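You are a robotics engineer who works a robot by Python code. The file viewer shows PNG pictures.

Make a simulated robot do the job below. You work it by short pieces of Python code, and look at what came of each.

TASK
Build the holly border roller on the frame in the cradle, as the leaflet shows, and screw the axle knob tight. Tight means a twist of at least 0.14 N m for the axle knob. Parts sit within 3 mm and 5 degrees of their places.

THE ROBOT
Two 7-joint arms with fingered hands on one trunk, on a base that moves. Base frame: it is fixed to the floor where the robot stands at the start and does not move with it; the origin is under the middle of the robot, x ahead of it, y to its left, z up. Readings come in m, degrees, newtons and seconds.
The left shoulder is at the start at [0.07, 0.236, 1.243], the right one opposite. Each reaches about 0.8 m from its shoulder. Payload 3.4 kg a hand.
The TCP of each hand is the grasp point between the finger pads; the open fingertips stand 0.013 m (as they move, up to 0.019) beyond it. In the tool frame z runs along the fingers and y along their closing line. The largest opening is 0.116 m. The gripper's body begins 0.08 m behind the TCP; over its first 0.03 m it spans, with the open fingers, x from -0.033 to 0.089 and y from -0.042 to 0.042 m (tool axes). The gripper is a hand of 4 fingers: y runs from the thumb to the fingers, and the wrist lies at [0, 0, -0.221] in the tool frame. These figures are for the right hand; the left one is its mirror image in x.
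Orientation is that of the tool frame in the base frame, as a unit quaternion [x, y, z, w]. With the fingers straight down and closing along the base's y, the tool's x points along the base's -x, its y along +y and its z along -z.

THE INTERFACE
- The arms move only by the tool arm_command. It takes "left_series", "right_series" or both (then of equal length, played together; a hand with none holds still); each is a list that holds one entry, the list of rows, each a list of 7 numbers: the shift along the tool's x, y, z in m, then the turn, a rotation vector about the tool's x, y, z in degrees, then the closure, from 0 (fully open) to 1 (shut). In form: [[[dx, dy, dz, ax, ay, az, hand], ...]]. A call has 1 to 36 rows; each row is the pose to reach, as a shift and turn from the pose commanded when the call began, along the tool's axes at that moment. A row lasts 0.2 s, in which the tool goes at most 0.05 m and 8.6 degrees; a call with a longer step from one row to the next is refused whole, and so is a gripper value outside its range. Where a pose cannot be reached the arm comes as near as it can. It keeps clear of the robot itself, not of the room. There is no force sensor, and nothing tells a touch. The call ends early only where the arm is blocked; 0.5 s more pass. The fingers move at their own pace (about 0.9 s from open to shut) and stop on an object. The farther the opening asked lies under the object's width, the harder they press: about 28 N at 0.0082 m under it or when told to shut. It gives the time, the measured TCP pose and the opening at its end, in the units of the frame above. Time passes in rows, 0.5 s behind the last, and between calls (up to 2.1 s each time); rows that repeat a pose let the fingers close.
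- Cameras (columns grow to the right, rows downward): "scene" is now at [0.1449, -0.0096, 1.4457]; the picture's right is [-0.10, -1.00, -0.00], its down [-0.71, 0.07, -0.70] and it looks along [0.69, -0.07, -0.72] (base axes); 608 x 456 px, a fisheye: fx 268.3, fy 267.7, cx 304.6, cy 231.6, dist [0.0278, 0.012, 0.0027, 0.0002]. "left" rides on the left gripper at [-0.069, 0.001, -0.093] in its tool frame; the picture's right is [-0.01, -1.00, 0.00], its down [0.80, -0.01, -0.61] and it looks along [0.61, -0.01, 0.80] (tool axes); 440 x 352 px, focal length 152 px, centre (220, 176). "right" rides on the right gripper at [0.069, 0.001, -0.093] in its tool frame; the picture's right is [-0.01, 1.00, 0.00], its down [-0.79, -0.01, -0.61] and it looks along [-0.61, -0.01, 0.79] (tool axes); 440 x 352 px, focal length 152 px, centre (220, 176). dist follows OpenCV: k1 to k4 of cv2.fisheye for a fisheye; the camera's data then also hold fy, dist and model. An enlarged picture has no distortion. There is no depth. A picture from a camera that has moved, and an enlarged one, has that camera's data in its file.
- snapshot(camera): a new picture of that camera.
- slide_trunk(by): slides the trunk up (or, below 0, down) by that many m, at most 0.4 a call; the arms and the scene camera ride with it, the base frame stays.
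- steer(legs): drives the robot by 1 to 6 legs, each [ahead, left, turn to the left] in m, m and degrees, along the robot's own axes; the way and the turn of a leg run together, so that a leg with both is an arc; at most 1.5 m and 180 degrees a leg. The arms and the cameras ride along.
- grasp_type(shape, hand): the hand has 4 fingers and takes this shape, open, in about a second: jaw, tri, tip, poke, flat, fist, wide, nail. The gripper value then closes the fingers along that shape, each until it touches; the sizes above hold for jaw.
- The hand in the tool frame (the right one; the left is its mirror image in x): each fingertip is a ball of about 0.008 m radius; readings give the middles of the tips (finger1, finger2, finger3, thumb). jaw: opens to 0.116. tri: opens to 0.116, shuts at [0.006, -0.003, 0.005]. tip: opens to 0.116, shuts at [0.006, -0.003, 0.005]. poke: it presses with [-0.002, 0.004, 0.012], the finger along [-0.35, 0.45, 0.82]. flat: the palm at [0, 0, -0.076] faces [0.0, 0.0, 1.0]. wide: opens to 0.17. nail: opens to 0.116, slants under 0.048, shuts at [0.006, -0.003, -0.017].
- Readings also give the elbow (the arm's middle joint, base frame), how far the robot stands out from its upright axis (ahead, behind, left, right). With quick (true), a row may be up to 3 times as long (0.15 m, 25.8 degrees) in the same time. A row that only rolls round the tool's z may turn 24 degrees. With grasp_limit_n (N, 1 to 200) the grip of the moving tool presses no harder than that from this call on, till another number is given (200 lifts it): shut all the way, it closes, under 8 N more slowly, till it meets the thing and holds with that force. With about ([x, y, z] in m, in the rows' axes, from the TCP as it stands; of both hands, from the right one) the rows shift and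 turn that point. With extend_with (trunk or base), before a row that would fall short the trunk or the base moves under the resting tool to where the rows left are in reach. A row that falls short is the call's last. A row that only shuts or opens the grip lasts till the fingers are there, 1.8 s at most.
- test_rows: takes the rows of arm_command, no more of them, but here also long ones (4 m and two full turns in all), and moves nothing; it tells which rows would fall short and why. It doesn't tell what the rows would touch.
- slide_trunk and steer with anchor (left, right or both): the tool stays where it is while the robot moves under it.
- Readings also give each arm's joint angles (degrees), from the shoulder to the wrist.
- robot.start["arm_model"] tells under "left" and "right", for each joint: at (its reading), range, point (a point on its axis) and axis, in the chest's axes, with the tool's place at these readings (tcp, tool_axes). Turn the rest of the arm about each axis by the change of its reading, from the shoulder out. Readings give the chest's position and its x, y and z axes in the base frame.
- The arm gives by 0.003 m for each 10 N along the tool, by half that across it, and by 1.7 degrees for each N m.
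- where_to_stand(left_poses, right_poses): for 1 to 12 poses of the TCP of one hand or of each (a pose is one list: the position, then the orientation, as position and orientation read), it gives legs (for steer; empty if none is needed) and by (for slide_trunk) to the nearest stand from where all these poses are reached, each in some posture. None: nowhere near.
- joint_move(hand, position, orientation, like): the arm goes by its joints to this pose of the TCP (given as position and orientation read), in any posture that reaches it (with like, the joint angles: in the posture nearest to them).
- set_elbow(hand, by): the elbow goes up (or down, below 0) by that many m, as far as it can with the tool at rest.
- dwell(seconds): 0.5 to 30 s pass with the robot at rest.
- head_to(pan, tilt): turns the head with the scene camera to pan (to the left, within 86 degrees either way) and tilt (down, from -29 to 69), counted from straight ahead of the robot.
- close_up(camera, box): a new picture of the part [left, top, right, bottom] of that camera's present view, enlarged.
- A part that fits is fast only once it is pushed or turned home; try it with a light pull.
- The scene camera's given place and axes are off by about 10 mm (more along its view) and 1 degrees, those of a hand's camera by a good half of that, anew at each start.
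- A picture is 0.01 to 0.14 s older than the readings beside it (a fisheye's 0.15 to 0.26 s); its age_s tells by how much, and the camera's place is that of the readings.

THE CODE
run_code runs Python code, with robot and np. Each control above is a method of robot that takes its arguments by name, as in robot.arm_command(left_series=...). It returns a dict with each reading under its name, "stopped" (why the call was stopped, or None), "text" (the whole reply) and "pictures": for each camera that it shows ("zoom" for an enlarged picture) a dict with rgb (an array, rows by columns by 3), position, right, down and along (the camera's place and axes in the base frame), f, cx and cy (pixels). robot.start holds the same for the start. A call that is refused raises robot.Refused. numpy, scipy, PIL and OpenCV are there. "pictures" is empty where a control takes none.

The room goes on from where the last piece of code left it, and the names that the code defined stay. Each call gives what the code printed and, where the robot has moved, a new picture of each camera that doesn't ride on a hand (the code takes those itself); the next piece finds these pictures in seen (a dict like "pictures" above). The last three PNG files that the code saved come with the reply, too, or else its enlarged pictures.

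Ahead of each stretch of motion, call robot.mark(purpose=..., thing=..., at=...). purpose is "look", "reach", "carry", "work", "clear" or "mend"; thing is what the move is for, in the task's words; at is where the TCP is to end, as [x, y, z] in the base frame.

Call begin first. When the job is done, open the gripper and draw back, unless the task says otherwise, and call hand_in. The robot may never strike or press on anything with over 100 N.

Request:
begin()

```text
The code runs in /workdir/runs/start0.
t: 0.0
left_position: [0.5683, 0.139, 1.1489]
left_orientation: [0.0, 1.0, 0.0, -0.001]
left_grip_width: 0.1159
left_shape: jaw
left_fingertips: [[-0.0191, 0.0655, 0.0048], [0.0191, 0.0657, 0.0047], [0.0186, -0.0668, 0.0044], [-0.0181, -0.0662, 0.0054]]
left_joint angles: [98.6, 22.5, -79.2, 64.0, -89.0, 106.0, -47.6]
left_elbow: [0.3298, 0.3137, 1.2882]
right_position: [0.4025, -0.2858, 1.2481]
right_orientation: [0.001, 1.0, 0.0, 0.001]
right_grip_width: 0.1161
right_shape: jaw
right_fingertips: [[0.0192, 0.0655, 0.0051], [-0.0182, 0.066, 0.0051], [-0.0197, -0.066, 0.0047], [0.0183, -0.0663, 0.0048]]
right_joint angles: [-7.5, 137.1, 26.5, 103.6, -41.6, 90.4, 118.7]
right_elbow: [0.1215, -0.4181, 1.4487]
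trunk travel left (down, up): [-0.75, 0.19]
robot x, y, heading: [0.0035, -0.001, -0.2]
stands out: [0.664, 0.263, 0.385, 0.491]
chest position: [0.0037, -0.0, 1.2439]
chest axes: [[1.0, 0.0, -0.0028], [0.0, 1.0, 0.0006], [0.0028, -0.0006, 1.0]]
head pan, tilt: [-5.5, 45.7]
at 0 s; pictures: scene
```

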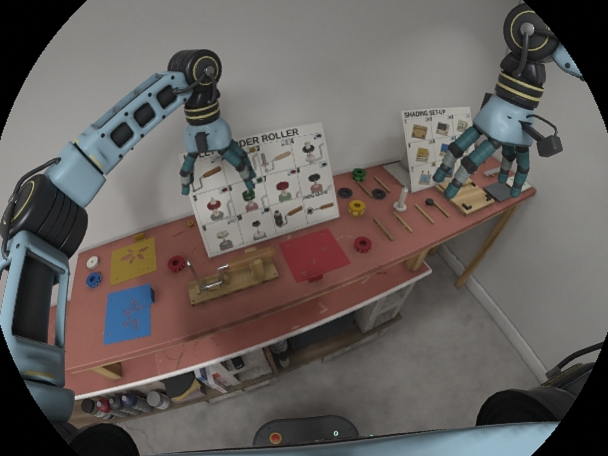

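```python
import numpy as np
from PIL import Image
print(robot.start.keys())
p=robot.start['pictures']['scene']
print({k:(v if k!='rgb' else v.shape) for k,v in p.items()})
r=robot.close_up(camera='scene',box=[170,115,350,260])
print(r['text'])
z=r['pictures']['zoom']
print({k:(v if k!='rgb' else v.shape) for k,v in z.items()})
r=robot.close_up(camera='scene',box=[160,225,300,320])
r=robot.close_up(camera='scene',box=[320,150,460,260])
```

```text
dict_keys(['stopped', 'text', 't', 'left_position', 'left_orientation', 'left_grip_width', 'left_shape', 'left_fingertips', 'left_joint angles', 'left_elbow', 'right_position', 'right_orientation', 'right_grip_width', 'right_shape', 'right_fingertips', 'right_joint angles', 'right_elbow', 'trunk travel left (down, up)', 'robot x, y, heading', 'stands out', 'chest position', 'chest axes', 'head pan, tilt', 'pictures', 'arm_model'])
{'position': array([ 0.1449, -0.0096,  1.4457]), 'right': array([-9.640e-02, -9.953e-01, -3.000e-04]), 'down': array([-0.7137,  0.0693, -0.697 ]), 'along': array([ 0.6938, -0.067 , -0.7171]), 'f': 268.3, 'cx': 304.6, 'cy': 231.6, 'fy': 267.7, 'dist': array([0.0278, 0.012 , 0.0027, 0.0002]), 'model': 'fisheye', 'age_s': 0.219, 'rgb': (456, 608, 3)}
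2.98 times; it has an f, cx and cy of its own
{'position': array([ 0.1449, -0.0096,  1.4457]), 'right': array([-9.640e-02, -9.953e-01, -3.000e-04]), 'down': array([-0.7137,  0.0693, -0.697 ]), 'along': array([ 0.6938, -0.067 , -0.7171]), 'f': 798.3, 'cx': 463.0, 'cy': 458.7, 'age_s': 0.219, 'rgb': (608, 608, 3)}
at 0 s; pictures: 002_zoom.png, 003_zoom.png, 004_zoom.png
```

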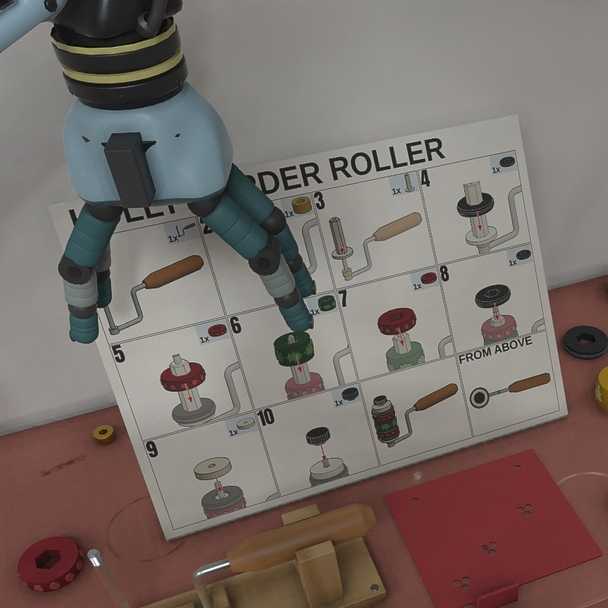

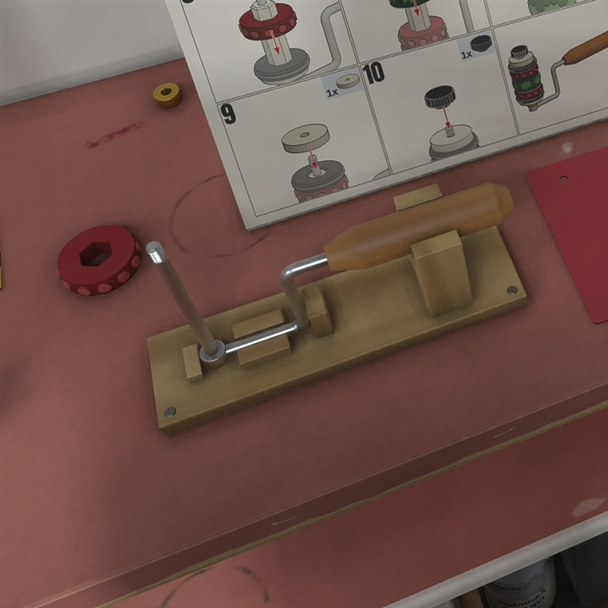

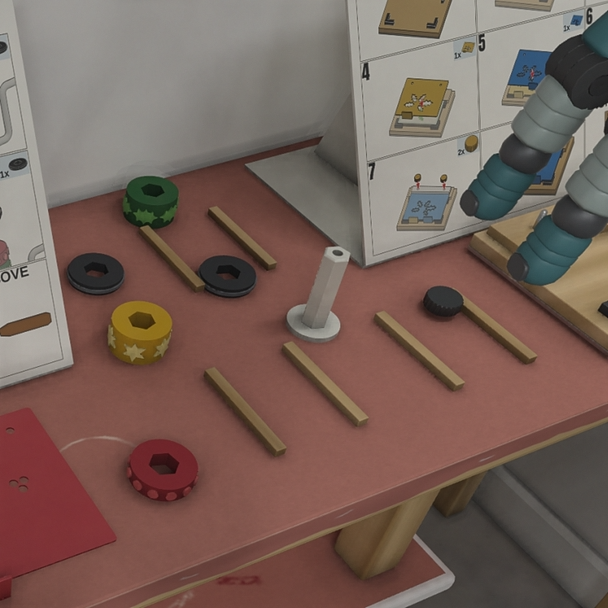

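```python
def zoom(cam,box,name=None):
    r=robot.close_up(camera=cam,box=box)
    z=r['pictures']['zoom']
    return z
a=zoom('scene',[185,140,265,220])
b=zoom('scene',[255,120,335,200])
c=zoom('scene',[195,185,275,260])
```

```text
at 0 s; pictures: 005_zoom.png, 006_zoom.png, 007_zoom.png
```

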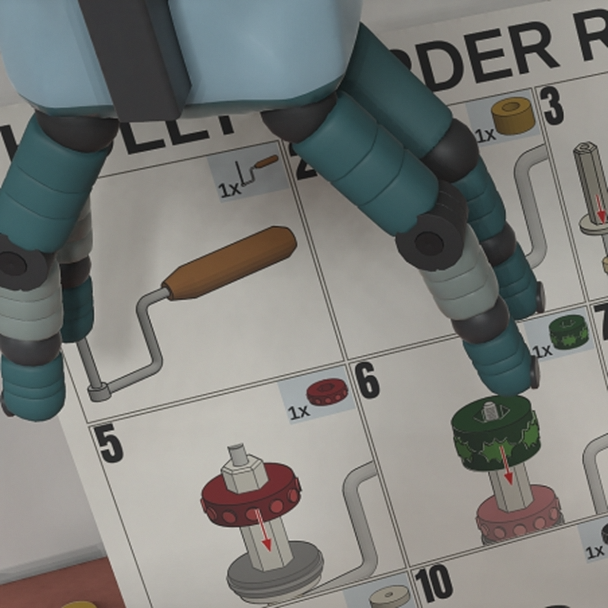

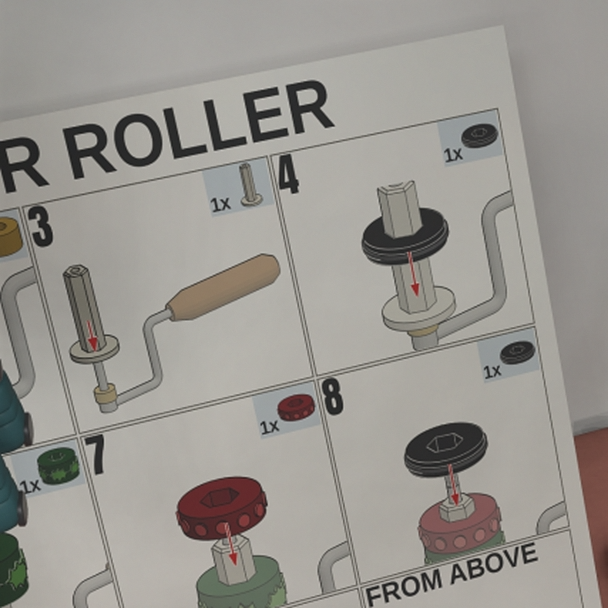

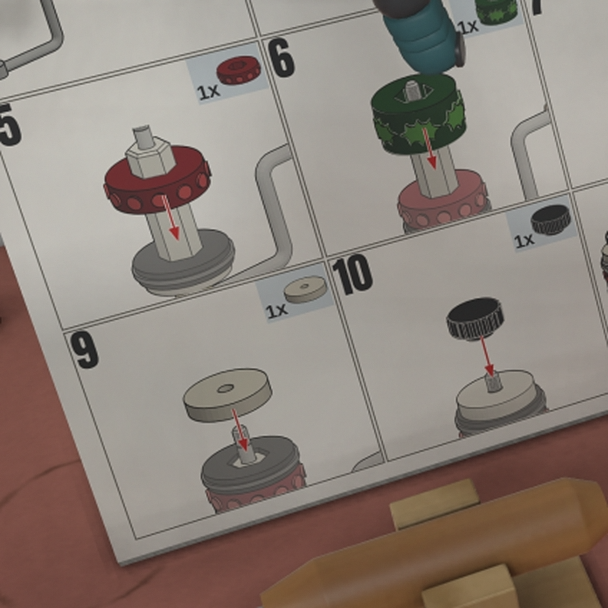

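```python
a=zoom('scene',[260,165,345,245])
b=zoom('scene',[70,210,210,350])
c=zoom('scene',[400,100,550,240])
```

```text
at 0 s; pictures: 008_zoom.png, 009_zoom.png, 010_zoom.png
```

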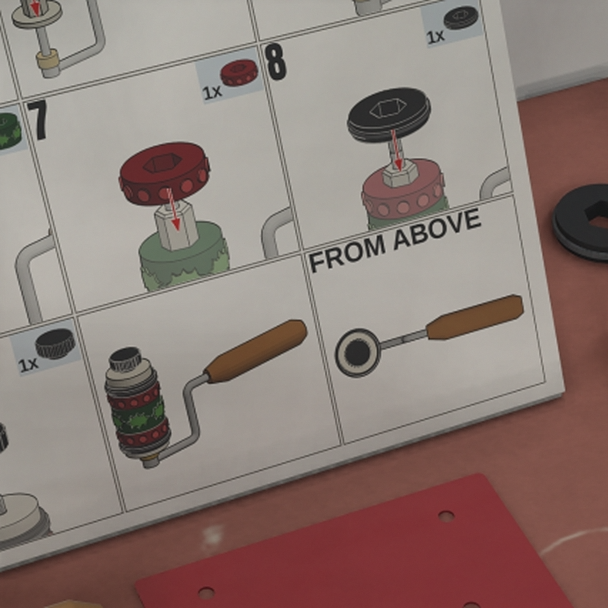

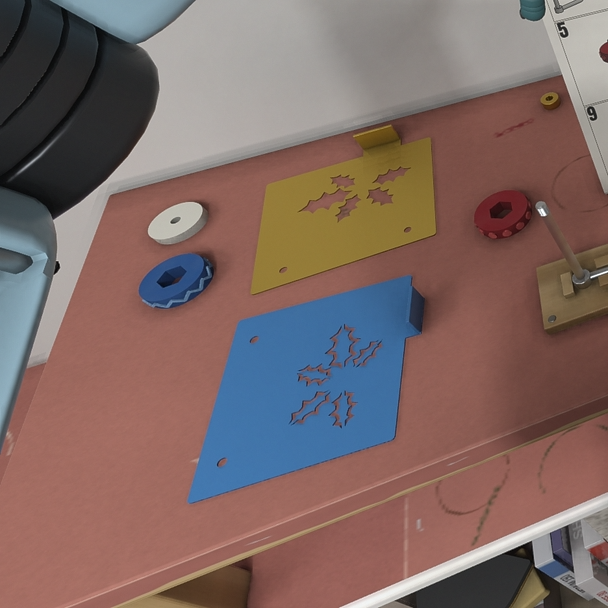

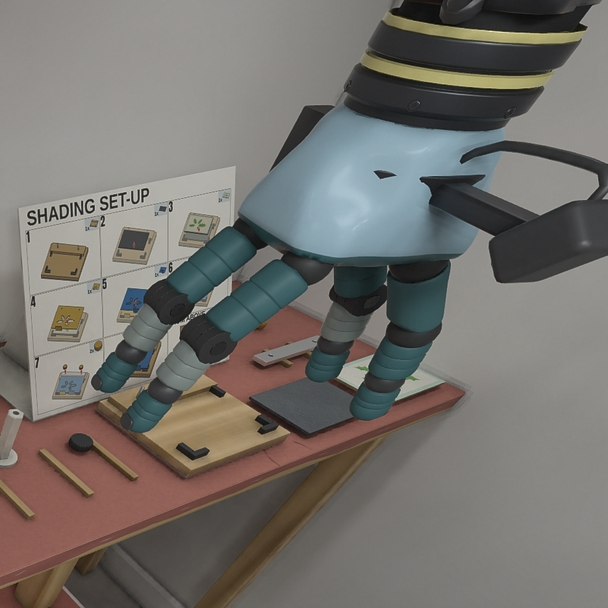

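```python
L0=robot.snapshot(camera='left')['pictures']['left']
R0=robot.snapshot(camera='right')['pictures']['right']
S0=robot.snapshot(camera='scene')['pictures']['scene']
for n,p in (('L0',L0),('R0',R0)):
    print({k:(v if k!='rgb' else v.shape) for k,v in p.items()})
    Image.fromarray(p['rgb']).resize((1100,880),Image.LANCZOS).save(n+'.png')
import json
print(robot.start['arm_model'])
```

```text
{'position': array([0.6367, 0.1383, 1.2417]), 'right': array([ 0.01  , -1.    , -0.0015]), 'down': array([-0.7942, -0.0088,  0.6077]), 'along': array([-0.6077, -0.0049, -0.7942]), 'f': 152.5, 'cx': 220.0, 'cy': 176.0, 'age_s': 0.05, 'rgb': (352, 440, 3)}
{'position': array([ 0.3338, -0.2841,  1.3414]), 'right': array([0.0099, 0.9999, 0.0018]), 'down': array([ 0.7947, -0.009 ,  0.607 ]), 'along': array([ 0.607 , -0.0045, -0.7947]), 'f': 152.5, 'cx': 220.0, 'cy': 176.0, 'age_s': 0.027, 'rgb': (352, 440, 3)}
{'left': {'at': [98.58, 22.52, -79.19, 63.96, -88.99, 106.05, -47.65], 'range': [[-66.0, 170.0], [-23.0, 147.0], [-147.0, 147.0], [2.0, 144.0], [-164.0, 164.0], [-115.0, 115.0], [-172.0, 172.0]], 'point': [[0.0665, 0.1699, 0.0002], [0.0665, 0.2368, 0.0001], [0.1415, 0.2682, 0.0116], [0.3261, 0.3156, 0.0455], [0.4142, 0.274, 0.0732], [0.5606, 0.1405, 0.1309], [0.5608, 0.1405, 0.0759]], 'axis': [[0.0, -1.0, 0.0006], [-0.152, 0.0006, 0.9884], [-0.913, -0.3831, -0.1402], [0.2203, -0.1737, -0.9598], [-0.7093, 0.647, -0.2799], [0.6734, 0.7393, 0.0024], [-0.0043, 0.0007, 1.0]], 'slides': [False, False, False, False, False, False, False], 'tcp': [0.5615, 0.1403, -0.0905], 'tool_axes': [[-1.0, -0.0004, -0.0043], [-0.0004, 1.0, -0.0007], [0.0043, -0.0007, -1.0]]}, 'right': {'at': [-7.5, 137.06, 26.54, 103.62, -41.57, 90.36, 118.69], 'range': [[-66.0, 170.0], [-23.0, 147.0], [-147.0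, 147.0], [2.0, 144.0], [-164.0, 164.0], [-115.0, 115.0], [-172.0, 172.0]], 'point': [[0.0665, -0.1685, 0.0004], [0.0665, -0.2354, 0.0004], [0.0742, -0.2912, 0.06], [0.1187, -0.4122, 0.2045], [0.2128, -0.3825, 0.2271], [0.394, -0.2838, 0.2293], [0.3944, -0.2838, 0.1743]], 'axis': [[0.0, -1.0, 0.0006], [-0.9918, 0.0001, 0.1278], [0.0935, -0.6808, 0.7265], [-0.3653, 0.6553, 0.6611], [0.8781, 0.4784, 0.0111], [-0.4784, 0.8782, -0.0032], [0.0057, -0.0006, -1.0]], 'slides': [False, False, False, False, False, False, False], 'tcp': [0.3953, -0.2839, 0.0079], 'tool_axes': [[-1.0, 0.0019, -0.0057], [0.0019, 1.0, -0.0006], [0.0057, -0.0006, -1.0]]}}
at 0 s; pictures: L0.png, R0.png
```

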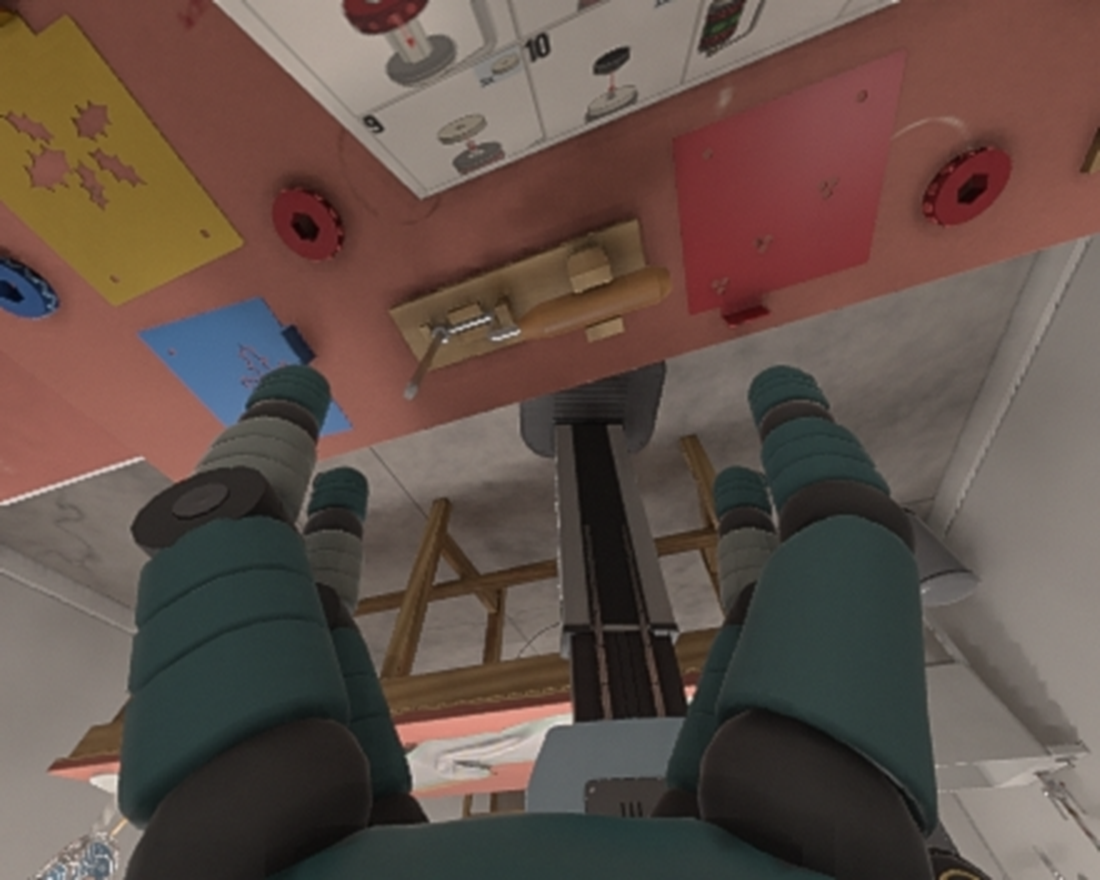

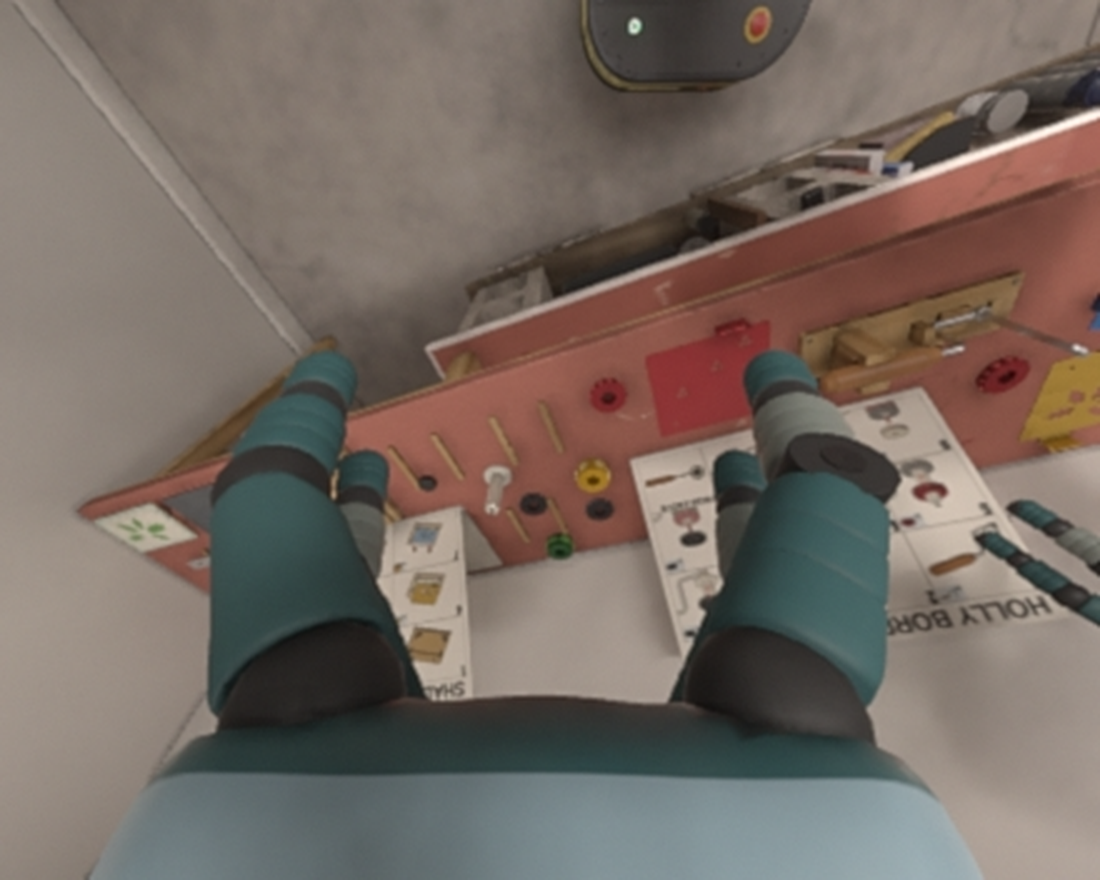

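```python
import cv2
from scipy.spatial.transform import Rotation as Rot
def ray(p,u,v):
    if p.get('model')=='fisheye':
        K=np.array([[p['f'],0,p['cx']],[0,p['fy'],p['cy']],[0,0,1.]])
        xy=cv2.fisheye.undistortPoints(np.array([[[u,v]]],float),K,np.array(p['dist'],float))[0,0]
        x,y=xy
    else:
        x=(u-p['cx'])/p['f']; y=(v-p['cy'])/p['f']
    d=np.array(p['along'])+x*np.array(p['right'])+y*np.array(p['down'])
    return np.array(p['position'],float), d/np.linalg.norm(d)
def proj(p,X):
    X=np.atleast_2d(np.array(X,float))-np.array(p['position'])
    c=np.stack([X@np.array(p['right']),X@np.array(p['down']),X@np.array(p['along'])],1)
    if p.get('model')=='fisheye':
        K=np.array([[p['f'],0,p['cx']],[0,p['fy'],p['cy']],[0,0,1.]])
        uv=cv2.fisheye.projectPoints(c[None],np.zeros(3),np.zeros(3),K,np.array(p['dist'],float))[0][0]
    else:
        uv=np.stack([p['cx']+p['f']*c[:,0]/c[:,2],p['cy']+p['f']*c[:,1]/c[:,2]],1)
    return uv if len(uv)>1 else uv[0]
def tri(*obs):
    A=np.zeros((3,3));b=np.zeros(3);rs=[]
    for p,u,v in obs:
        o,d=ray(p,u,v);M=np.eye(3)-np.outer(d,d);A+=M;b+=M@o;rs.append((o,M))
    X=np.linalg.solve(A,b)
    return X,[round(float(np.linalg.norm(M@(X-o))),4) for o,M in rs]
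def onz(p,u,v,z):
    o,d=ray(p,u,v);return o+d*(z-o[2])/d[2]
np.set_printoptions(precision=4,suppress=True)
cS=zoom('scene',[160,235,290,325])
cL=zoom('left',[140,70,280,180])
cR=zoom('right',[310,85,440,180])
for z in (cS,cL,cR): print(z['rgb'].shape,z['f'],z['cx'],z['cy'])
```

```text
(608, 608, 3) 1081.4 666.8 81.1
(352, 440, 3) 479.3 251.4 336.3
(352, 440, 3) 516.1 -304.6 323.2
at 0 s; pictures: 014_zoom.png, 015_zoom.png, 016_zoom.png
```

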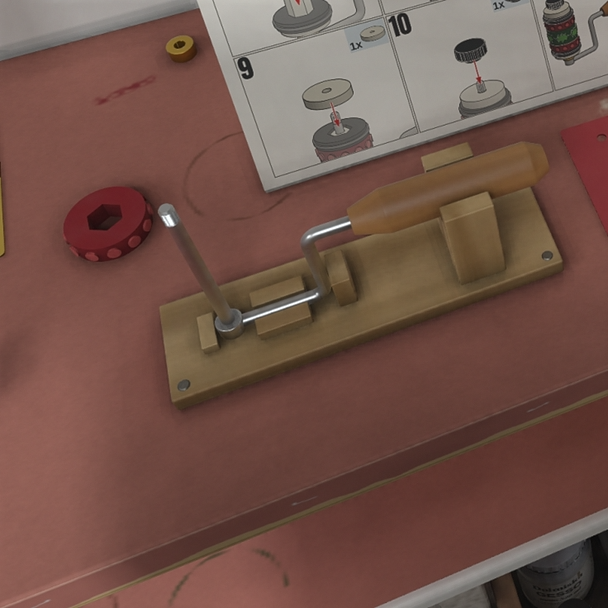

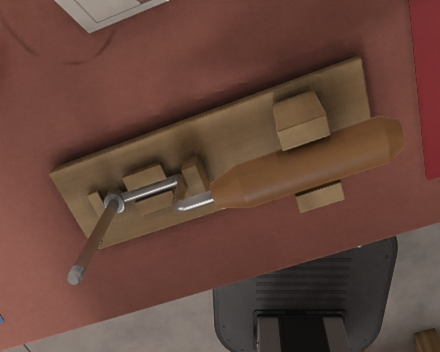

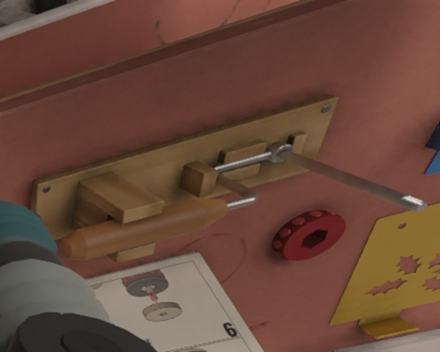

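```python
print('axle top',tri((cS,166,209),(cL,75,277),(cR,420,204)))
print('collar',tri((cS,229,321),(cL,114,203),(cR,281,154)))
print('board far left',tri((cS,160,306),(cL,50,173)))
print('board near-left',tri((cS,172,402),(cR,338,97)))
print('screw l',tri((cS,184,385),(cR,326,108)))
print('screw r',tri((cS,547,256),(cR,47,188)))
print('leaflet corner',tri((cS,266,192),(cL,90,32),(cR,198,253)))
print('red1',tri((cS,104,217),(cR,315,239),(L0,305/2.5,227/2.5)))
print('red2',tri((S0,362.5,243.5),(R0,608/2.5,397/2.5),(L0,972/2.5,188/2.5)))
```

```text
axle top (array([0.4992, 0.2235, 1.0066]), [0.0131, 0.0123, 0.0076])
collar (array([0.5   , 0.2244, 0.8995]), [0.0146, 0.0143, 0.0064])
board far left (array([0.5223, 0.2674, 0.899 ]), [0.0131, 0.0131])
board near-left (array([0.4468, 0.2259, 0.9101]), [0.0029, 0.0029])
screw l (array([0.4549, 0.2206, 0.912 ]), [0.0032, 0.0032])
screw r (array([0.5198, 0.0242, 0.9123]), [0.0033, 0.0033])
leaflet corner (array([0.6053, 0.2242, 0.8865]), [0.0154, 0.0152, 0.0063])
red1 (array([0.5851, 0.3155, 0.9001]), [0.0134, 0.0081, 0.0145])
red2 (array([ 0.6157, -0.2082,  0.881 ]), [0.0147, 0.0057, 0.0099])
at 0 s; pictures: none, as the robot has not moved
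```

```python
def tiles(cam,box,nx,ny,ov=4):
    l,t,r,b=box;out=[]
    w=(r-l)/nx;h=(b-t)/ny
    W,H=(608,456) if cam=='scene' else (440,352)
    for j in range(ny):
        for i in range(nx):
            bx=[max(0,l+i*w-ov),max(0,t+j*h-ov),min(W,l+(i+1)*w+ov),min(H,t+(j+1)*h+ov)]
            out.append(zoom(cam,[int(round(x)) for x in bx]))
    return out
def projN(p,X):
    X=X-np.array(p['position'])
    c=np.stack([X@np.array(p['right']),X@np.array(p['down']),X@np.array(p['along'])],-1)
    zz=np.where(c[...,2]>1e-3,c[...,2],np.nan)
    return p['cx']+p['f']*c[...,0]/zz,p['cy']+p['f']*c[...,1]/zz
def warp(pics,X):
    out=np.zeros(X.shape[:2]+(3,),np.uint8);best=np.zeros(X.shape[:2])
    for p in pics:
        u,v=projN(p,X);H,W=p['rgb'].shape[:2]
        m=np.nan_to_num(np.minimum(np.minimum(u,W-u),np.minimum(v,H-v)),nan=-1)
        im=cv2.remap(np.ascontiguousarray(p['rgb']),np.nan_to_num(u-.5).astype(np.float32),np.nan_to_num(v-.5).astype(np.float32),cv2.INTER_LINEAR)
        k=(m>best)&(m>1);out[k]=im[k];best[k]=m[k]
    return out
def grid(z,x0,x1,y0,y1,res):
    xs=np.arange(x1,x0,-res);ys=np.arange(y1,y0,-res)
    X=np.zeros((len(xs),len(ys),3));X[...,0]=xs[:,None];X[...,1]=ys[None,:];X[...,2]=z
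    return X
TS0=tiles('scene',[60,150,540,390],6,3)
TL0=tiles('left',[0,0,440,176],5,3)
TR0=tiles('right',[130,70,440,240],4,3)
G=grid(0.888,0.25,1.0,-0.65,0.75,0.001)
for n,T in (('oS',TS0),('oL',TL0),('oR',TR0)):
    Image.fromarray(warp(T,G)).save(n+'.png')
```

```text
at 0 s; pictures: oS.png, oL.png, oR.png
```

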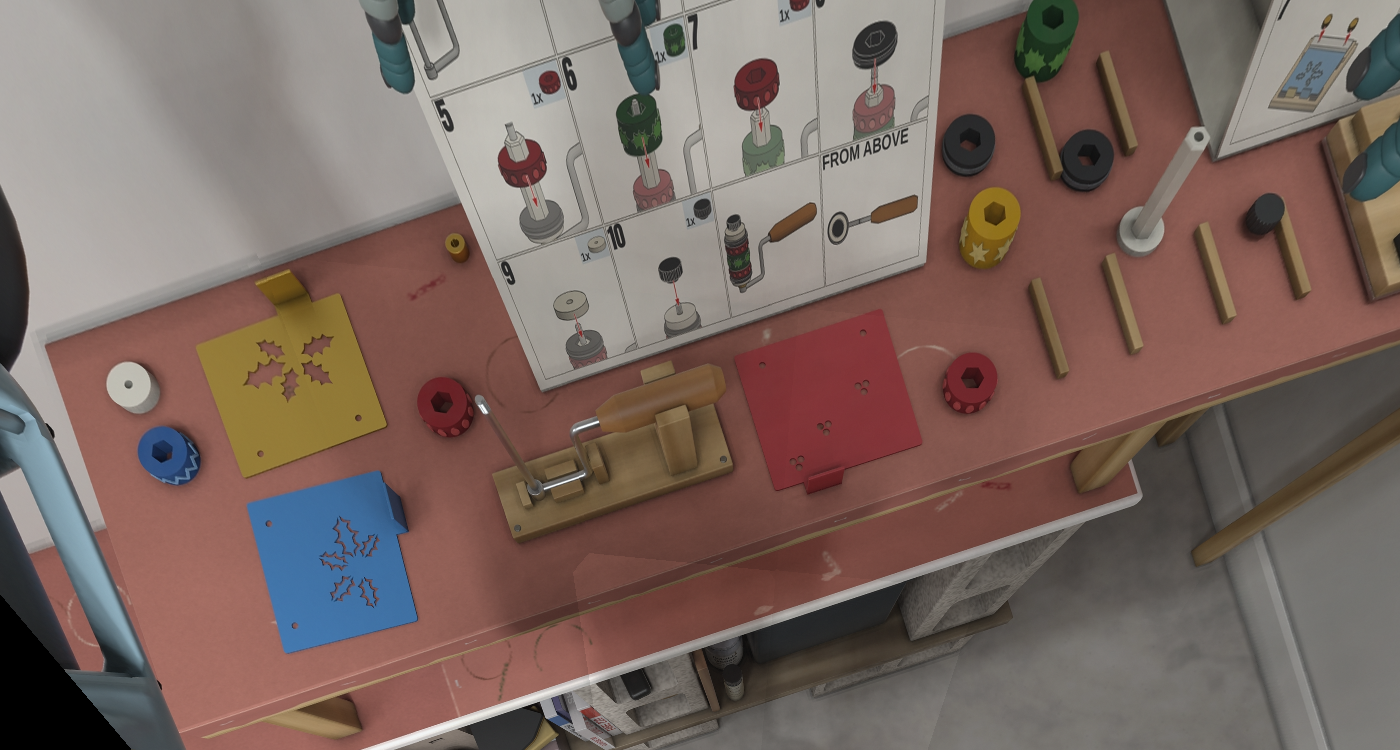

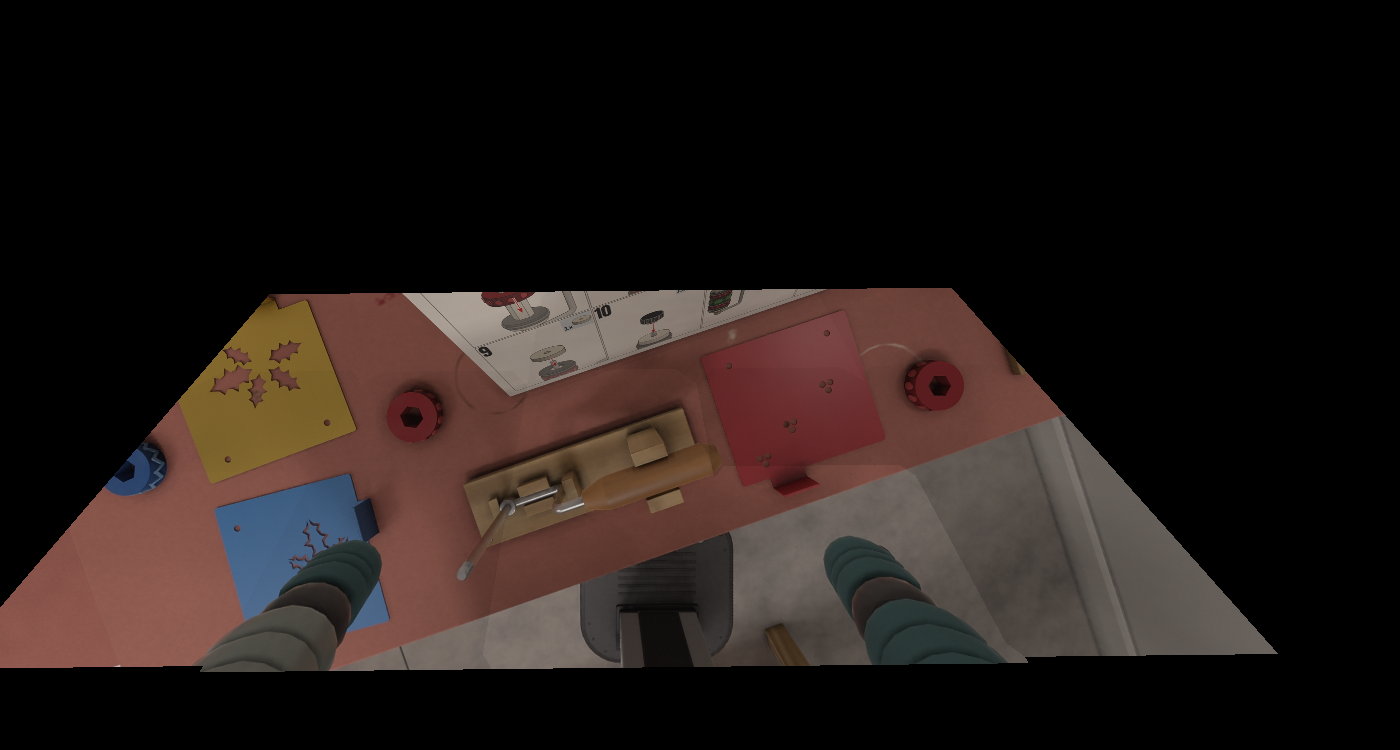

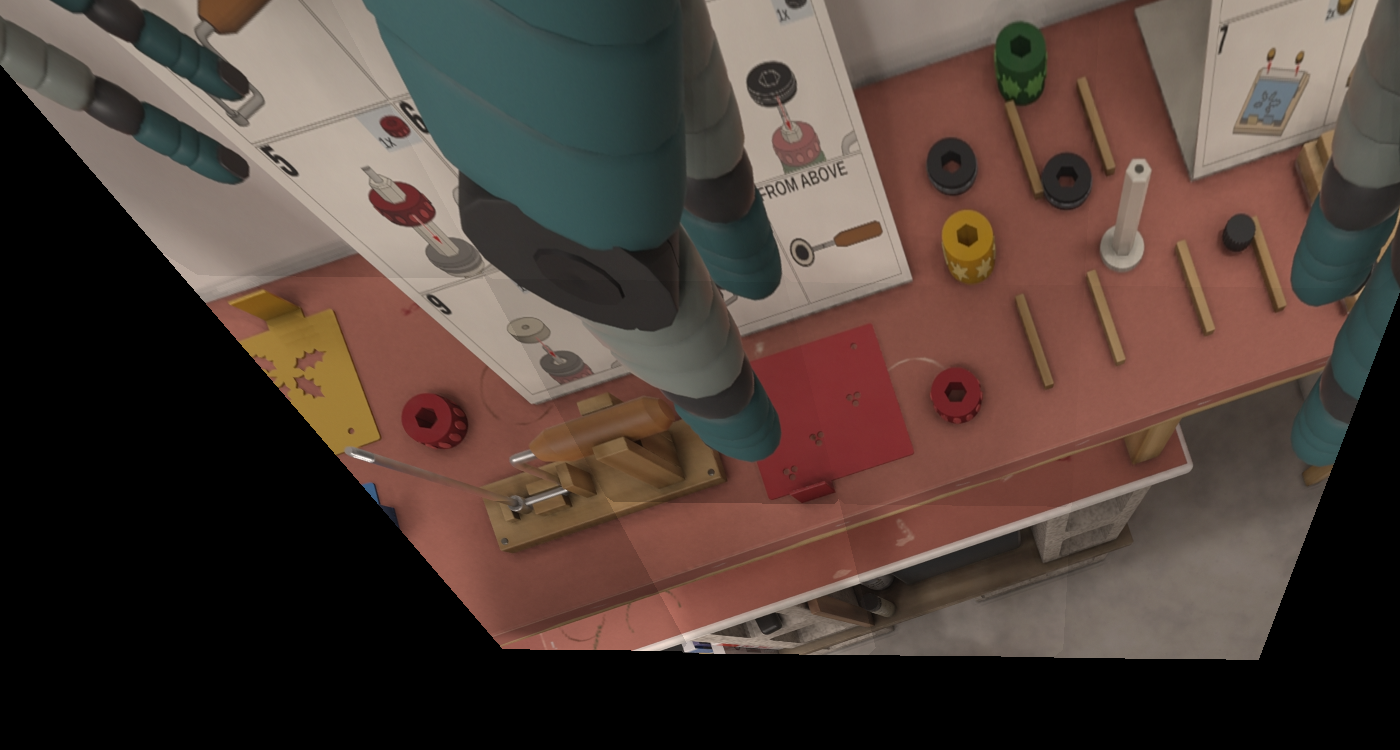

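```python
st=robot.start
def pose(r,h):
    return np.array(r[h+'_position'],float),Rot.from_quat(r[h+'_orientation']).as_matrix()
def tips(r,h):
    p,R=pose(r,h);return p+np.array(r[h+'_fingertips'])@R.T
def circ(p,X,rad):
    o=np.array(p['position']);d=X-o;D=np.linalg.norm(d);d/=D
    a=np.cross(d,[0.3,0.5,0.8]);a/=np.linalg.norm(a);b=np.cross(d,a)
    t=np.linspace(0,2*np.pi,40)
    return proj(p,X+rad*(np.cos(t)[:,None]*a+np.sin(t)[:,None]*b))
def draw(p,curves,scale=1,col=(0,255,0),pts=()):
    im=cv2.resize(np.ascontiguousarray(p['rgb']),None,fx=scale,fy=scale,interpolation=cv2.INTER_CUBIC)
    for c in curves:
        cv2.polylines(im,[np.round((np.array(c)*scale-.5)*16).astype(np.int32)],False,col,1,cv2.LINE_AA,4)
    for q in pts:
        cv2.circle(im,tuple(np.round((np.array(q)*scale-.5)*16).astype(int).tolist()),32,(255,255,0),1,cv2.LINE_AA,4)
    return im
def save(name,*ims):
    H=max(i.shape[0] for i in ims)
    Image.fromarray(np.hstack([np.pad(i,((0,H-i.shape[0]),(0,0),(0,0))) for i in ims])).save(name+'.png')
fS1=zoom('scene',[170,135,270,215]);fS2=zoom('scene',[425,135,535,215])
fL1=zoom('left',[80,135,180,215]);fL2=zoom('left',[260,135,360,215])
fR1=zoom('right',[80,130,180,210]);fR2=zoom('right',[260,130,360,210])
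tl=tips(st,'left');tr=tips(st,'right')
save('a',draw(fS1,[circ(fS1,t,.008) for t in tl]),draw(fS2,[circ(fS2,t,.008) for t in tr]))
save('b',*[draw(f,[circ(f,t,.008) for t in tl],1.5) for f in (fL1,fL2)])
save('c',*[draw(f,[circ(f,t,.008) for t in tr],1.5) for f in (fR1,fR2)])
```

```text
at 0 s; pictures: a.png, b.png, c.png
```

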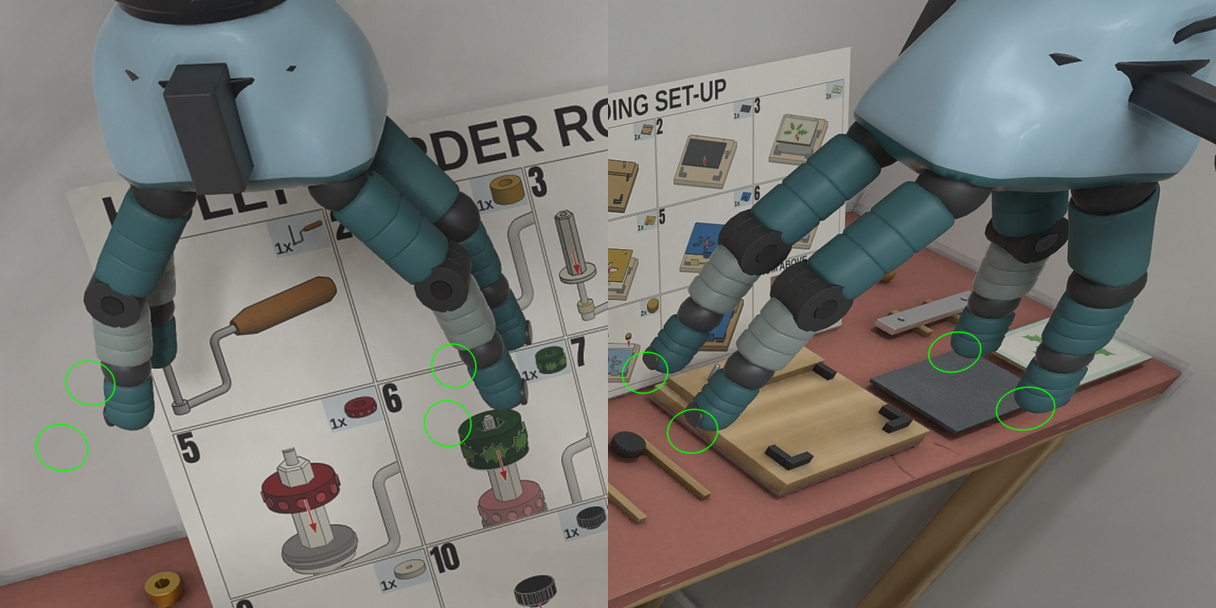

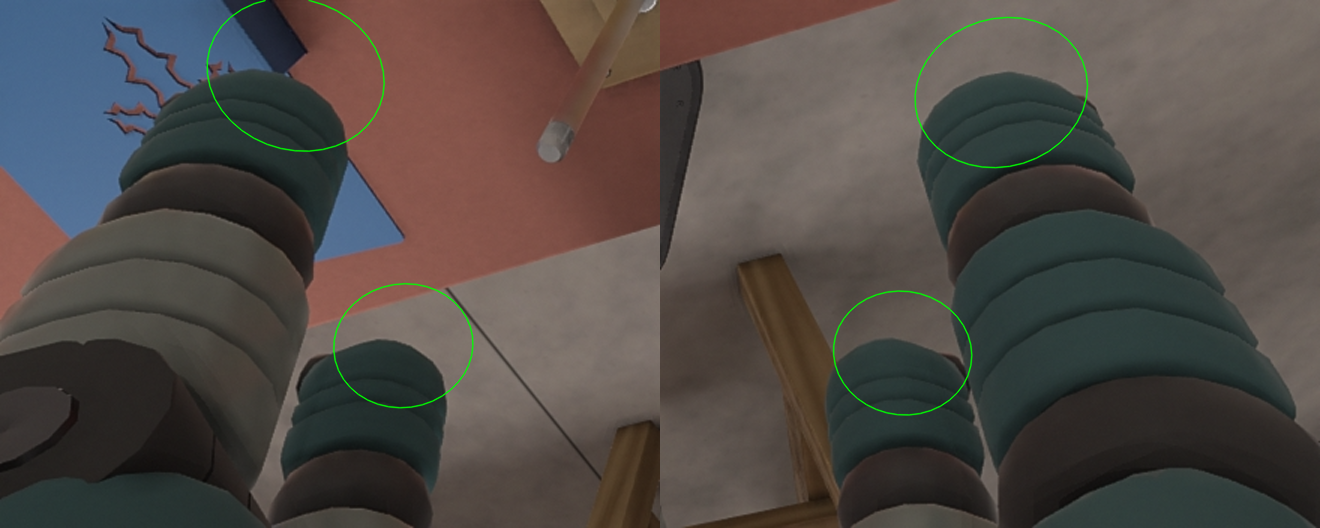

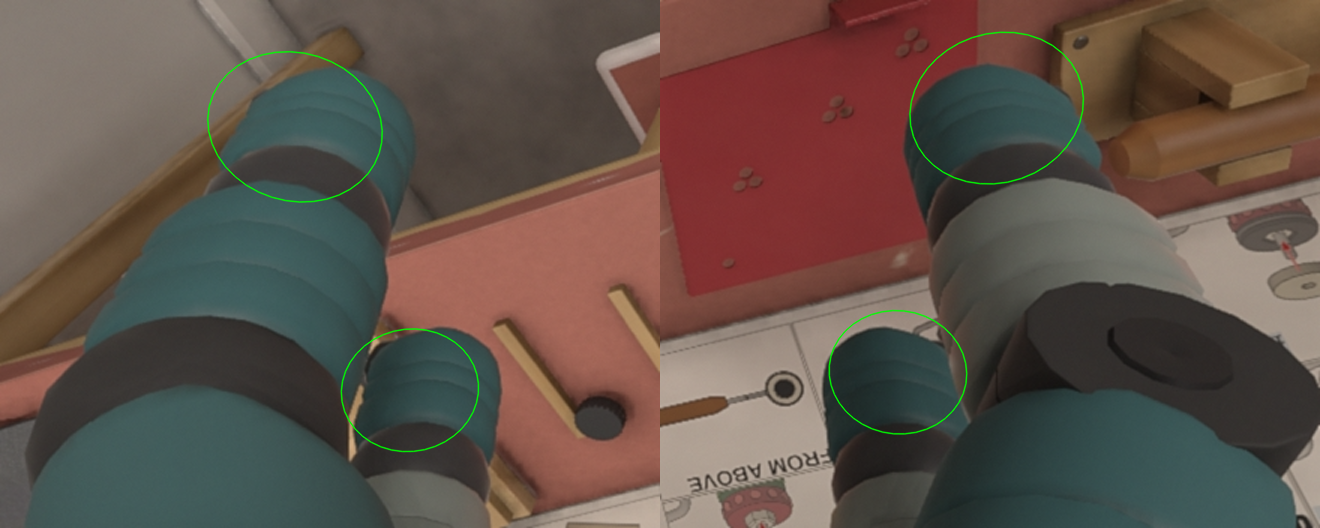

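```python
from scipy.optimize import least_squares
def camR(p):
    M=np.stack([p['right'],p['down'],p['along']],1).astype(float)
    U,_,Vt=np.linalg.svd(M);return U@Vt
CAL={c:np.zeros(6) for c in('scene','left','right')}
def cor(p,cam,cal=None):
    c=CAL[cam] if cal is None else cal
    R=camR(p);q=dict(p);q['position']=np.array(p['position'])+R@c[:3];R2=R@Rot.from_rotvec(c[3:]).as_matrix()
    q['right'],q['down'],q['along']=R2.T;return q
VIEWS={};OBS=[]   # (view,point,dir in camera frame,sigma rad)
def addview(n,cam,p): VIEWS[n]=(cam,np.array(p['position'],float),camR(p))
def obs_px(view,pt,p,u,v,sig=0.001):
    o,d=ray(p,u,v);OBS.append((view,pt,camR(p).T@d,sig))
def obs_X(view,pt,p,X,sig=0.001):
    d=np.array(X)-np.array(p['position']);d/=np.linalg.norm(d);OBS.append((view,pt,camR(p).T@d,sig))
addview('S0','scene',TS0[0]);addview('L0','left',TL0[0]);addview('R0','right',TR0[0])
picks={
'yA':((358,418),(327,423),(351,431)),'yB':((260,453),(228,459),None),'bH':((268,523),(237,528),None),
'bTL':((247,505),(216,509),None),'bTR':((380,472),(350,474),None),'bBR':((417,620),(389,619),None),
'yR':((386,427),(356,430),(380,439)),'yTR':((340,294),(307,300),(332,310)),
'rH':((863,332),(827,333),(854,346)),'rHl':((762,364),(729,366),None),'rTR':((882,310),(845,310),(872,324)),
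'rBR':((921,444),(885,439),(914,453)),'rBL':((776,490),(742,486),(768,498)),
'be1':((863,386),(827,385),(854,397)),'be2':((825,428),(791,425),(817,438)),'be3':((797,462),(765,460),(789,472)),
'lf2':((1216,160),None,(1194,181)),'lfR':((926,265),None,(912,282)),'lfL':((543,392),(511,397),(532,406)),
'red1':((442,403),(412,417),(427,419)),'red2':((972,378),(940,385),(956,393)),'green':((1053,17),None,(1020,46)),
'k1':((970,139),None,(951,162)),'k2':((1089,154),None,(1067,177)),'yel':((995,213),None,(967,235)),
'coretop':((1199,135),None,(1139,168)),'knob':((1266,212),None,(1240,229)),'scrL':((517,528),None,(505,541)),'scrR':((723,459),None,(711,472)),
'axtop':((480,401),(462,575),(351,453)),'collar':((536,487),(508,508),(517,503)),'blue':((162,452),(123,471),None)}
PLANE={'yA','yB','bH','bTL','bTR','bBR','yR','yTR','rH','rHl','rTR','rBR','rBL','be1','be2','be3'}
for k,v in picks.items():
    for vn,T,cr in zip(('S0','L0','R0'),(TS0,TL0,TR0),v):
        if cr: obs_X(vn,k,T[0],[1.0-cr[1]*.001,.75-cr[0]*.001,.888],0.002)
KNOWN={}
for i in range(4):
    KNOWN['tl%d'%i]=(tl[i],'left',i);KNOWN['tr%d'%i]=(tr[i],'right',i)
for pt,uv in (('tl1',(128,405)),('tl2',(500,385)),('tl3',(508,328)),('tl0',(154,343))): obs_px('S0',pt,fS1,*uv,0.004)
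for pt,uv in (('tr0',(104,408)),('tr1',(58,350)),('tr2',(369,336)),('tr3',(438,391))): obs_px('S0',pt,fS2,*uv,0.004)
for pt,f,uv in (('tl0',fL1,(258,145)),('tl1',fL1,(375,400)),('tl3',fL2,(343,147)),('tl2',fL2,(236,400))): obs_px('L0',pt,f,uv[0]/1.5,uv[1]/1.5,0.012)
for pt,f,uv in (('tr3',fR1,(328,143)),('tr2',fR1,(430,388)),('tr0',fR2,(330,140)),('tr1',fR2,(228,390))): obs_px('R0',pt,f,uv[0]/1.5,uv[1]/1.5,0.012)
def bundle0():
    names=sorted({o[1] for o in OBS if o[1] not in KNOWN});idx={n:i for i,n in enumerate(names)}
    X0=[]
    for n in names:
        A=np.zeros((3,3));b=np.zeros(3)
        for v,pt,d,s in OBS:
            if pt==n:
                c,o,R=VIEWS[v];w=R@d;M=np.eye(3)-np.outer(w,w);A+=M;b+=M@o
        X0.append(np.linalg.solve(A,b))
    cams=['scene','left','right']
    def res(x):
        cal={c:x[6*i:6*i+6] for i,c in enumerate(cams)};zt=x[18];dy,dz=x[19:21];P=x[21:].reshape(-1,3);r=[]
        for v,pt,d,s in OBS:
            c,o,R=VIEWS[v];o2=o+R@cal[c][:3];R2=R@Rot.from_rotvec(cal[c][3:]).as_matrix()
            X=KNOWN[pt][0]+np.array([0,dy*(1 if KNOWN[pt][2]<2 else -1),dz]) if pt in KNOWN else P[idx[pt]]
            w=R2.T@(X-o2);w/=np.linalg.norm(w);r+=list(np.cross(w,d)/s)
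        for n in PLANE: r.append((P[idx[n]][2]-zt)/.0003)
        r+=list(cal['scene']/np.array([.007,.007,.012,.012,.012,.012]))
        for c in cams[1:]: r+=list(cal[c]/np.array([.0035,.0035,.005,.007,.007,.007]))
        r+=[dy/.002,dz/.003]
        return np.array(r)
    s=least_squares(res,np.r_[np.zeros(18),.888,0,0,np.ravel(X0)],x_scale=.001,loss='soft_l1')
    C=np.linalg.inv(s.jac.T@s.jac);sd=np.sqrt(np.diag(C))
    for i,c in enumerate(cams): CAL[c]=s.x[6*i:6*i+6];print(c,CAL[c][:3]*1e3,np.degrees(CAL[c][3:]),'sd',sd[6*i:6*i+3]*1e3,np.degrees(sd[6*i+3:6*i+6]))
    print('zt',s.x[18],sd[18],'tip',s.x[19:21],'cost',s.cost,len(s.fun))
    return {n:s.x[21+3*i:24+3*i] for n,i in idx.items()},s
P,s=bundle0()
for k,v in P.items(): print(k,v)
```

```text
scene [ -5.9412   4.7724 -14.0782] [-0.9602 -1.0996 -0.5221] sd [3.3234 2.8922 2.3537] [0.2678 0.3137 0.1592]
left [ 1.4024 -6.0484  2.439 ] [-0.3037  0.3138  0.1678] sd [1.077  1.9817 2.4264] [0.3248 0.2539 0.2032]
right [-0.9306 -0.7704 -4.4895] [-0.0162 -0.1401 -0.455 ] sd [1.0645 1.8203 2.6472] [0.2366 0.1689 0.1805]
zt 0.8604977543478811 0.003368454643953123 tip [0.0002 0.0017] cost 14.772311238289118 321
axtop [0.4924 0.2386 0.9919]
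bBR [0.3657 0.3711 0.8605]
bH [0.4638 0.5306 0.8605]
bTL [0.4834 0.5531 0.8605]
bTR [0.5203 0.4118 0.8605]
be1 [ 0.6155 -0.0952  0.8605]
be2 [ 0.5723 -0.0565  0.8605]
be3 [ 0.5354 -0.0283  0.8606]
blue [0.5283 0.6304 0.8744]
collar [0.4931 0.2383 0.8812]
coretop [ 0.7793 -0.38    0.9373]
green [ 0.9575 -0.2708  0.8859]
k1 [ 0.8605 -0.1982  0.8674]
k2 [ 0.8473 -0.3204  0.8665]
knob [ 0.7962 -0.5051  0.8637]
lf2 [ 0.8574 -0.4591  0.8544]
lfL [0.6024 0.2403 0.864 ]
lfR [ 0.7362 -0.1572  0.8645]
rBL [ 0.5074 -0.0048  0.8605]
rBR [ 0.5572 -0.1582  0.8604]
rH [ 0.6707 -0.0947  0.8605]
rHl [0.6355 0.0099 0.8605]
rTR [ 0.6948 -0.1138  0.8605]
red1 [0.5828 0.3395 0.8725]
red2 [ 0.6157 -0.2055  0.8715]
scrL [0.4578 0.2615 0.8702]
scrR [0.5308 0.0486 0.8711]
yA [0.575  0.4355 0.8605]
yB [0.5368 0.5397 0.8605]
yR [0.5672 0.4053 0.8605]
yTR [0.7044 0.4562 0.8605]
yel [ 0.7651 -0.2183  0.8869]
at 0 s; pictures: none, as the robot has not moved
```

```python
cTS0=[cor(p,'scene') for p in TS0];cTR0=[cor(p,'right') for p in TR0];cTL0=[cor(p,'left') for p in TL0]
S0c,L0c,R0c=cor(S0,'scene'),cor(L0,'left'),cor(R0,'right')
def oray(T,cam,c,r):
    p=T[0];d=np.array([1.0-r*.001,.75-c*.001,.888])-p['position'];d=camR(cor(p,cam))@camR(p).T@d
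    return cor(p,cam)['position'],d/np.linalg.norm(d)
def triR(*rs):
    A=np.zeros((3,3));b=np.zeros(3)
    for o,d in rs: M=np.eye(3)-np.outer(d,d);A+=M;b+=M@o
    X=np.linalg.solve(A,b);return X,[round(float(np.linalg.norm(np.cross(d,X-o))),4) for o,d in rs]
def rz(r,z): return r[0]+r[1]*(z-r[0][2])/r[1][2]
print('lower corner',triR(oray(TS0,'scene',1141,499),oray(TR0,'right',1191,469)))
print('shelf corner',triR(oray(TS0,'scene',1012,620),oray(TR0,'right',1132,545)))
print('spacer',rz(oray(TS0,'scene',455,243),.872),'cap',rz(oray(TS0,'scene',128,384),.868))
print('front edge',rz(oray(TL0,'left',1055,417),.86),rz(oray(TL0,'left',400,646),.86))
print('back edge',rz(oray(TS0,'scene',47,343),.86),rz(oray(TS0,'scene',1000,28),.86))
print('button',tri((S0c,275,438),(R0c,758/2.5,22/2.5)),tri((S0c,336,433),(R0c,634/2.5,26/2.5)))
a=zoom('scene',[235,385,375,456]);b=zoom('right',[220,0,340,60]);c=zoom('scene',[170,110,350,270])
print([ (k,z['f'],z['cx'],z['cy']) for k,z in (('a',a),('b',b),('c',c))])
```

```text
lower corner (array([ 0.64  , -0.5324,  0.6397]), [0.0009, 0.0009])
shelf corner (array([ 0.6334, -0.5319,  0.2255]), [0.0022, 0.0022])
spacer [0.7461 0.3284 0.872 ] cap [0.602  0.6724 0.868 ]
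front edge [ 0.5809 -0.3409  0.86  ] [0.3371 0.3595 0.86  ]
back edge [0.6502 0.7684 0.86  ] [ 0.983  -0.2288  0.86  ]
button (array([0.1355, 0.1248, 0.2388]), [0.0031, 0.0031]) (array([ 0.1388, -0.1217,  0.2421]), [0.0014, 0.0014])
[('a', 891.1, 302.0, -468.3), ('b', 559.1, 0.0, 645.3), ('c', 794.0, 463.0, 451.5)]
at 0 s; pictures: 068_zoom.png, 069_zoom.png, 070_zoom.png
```

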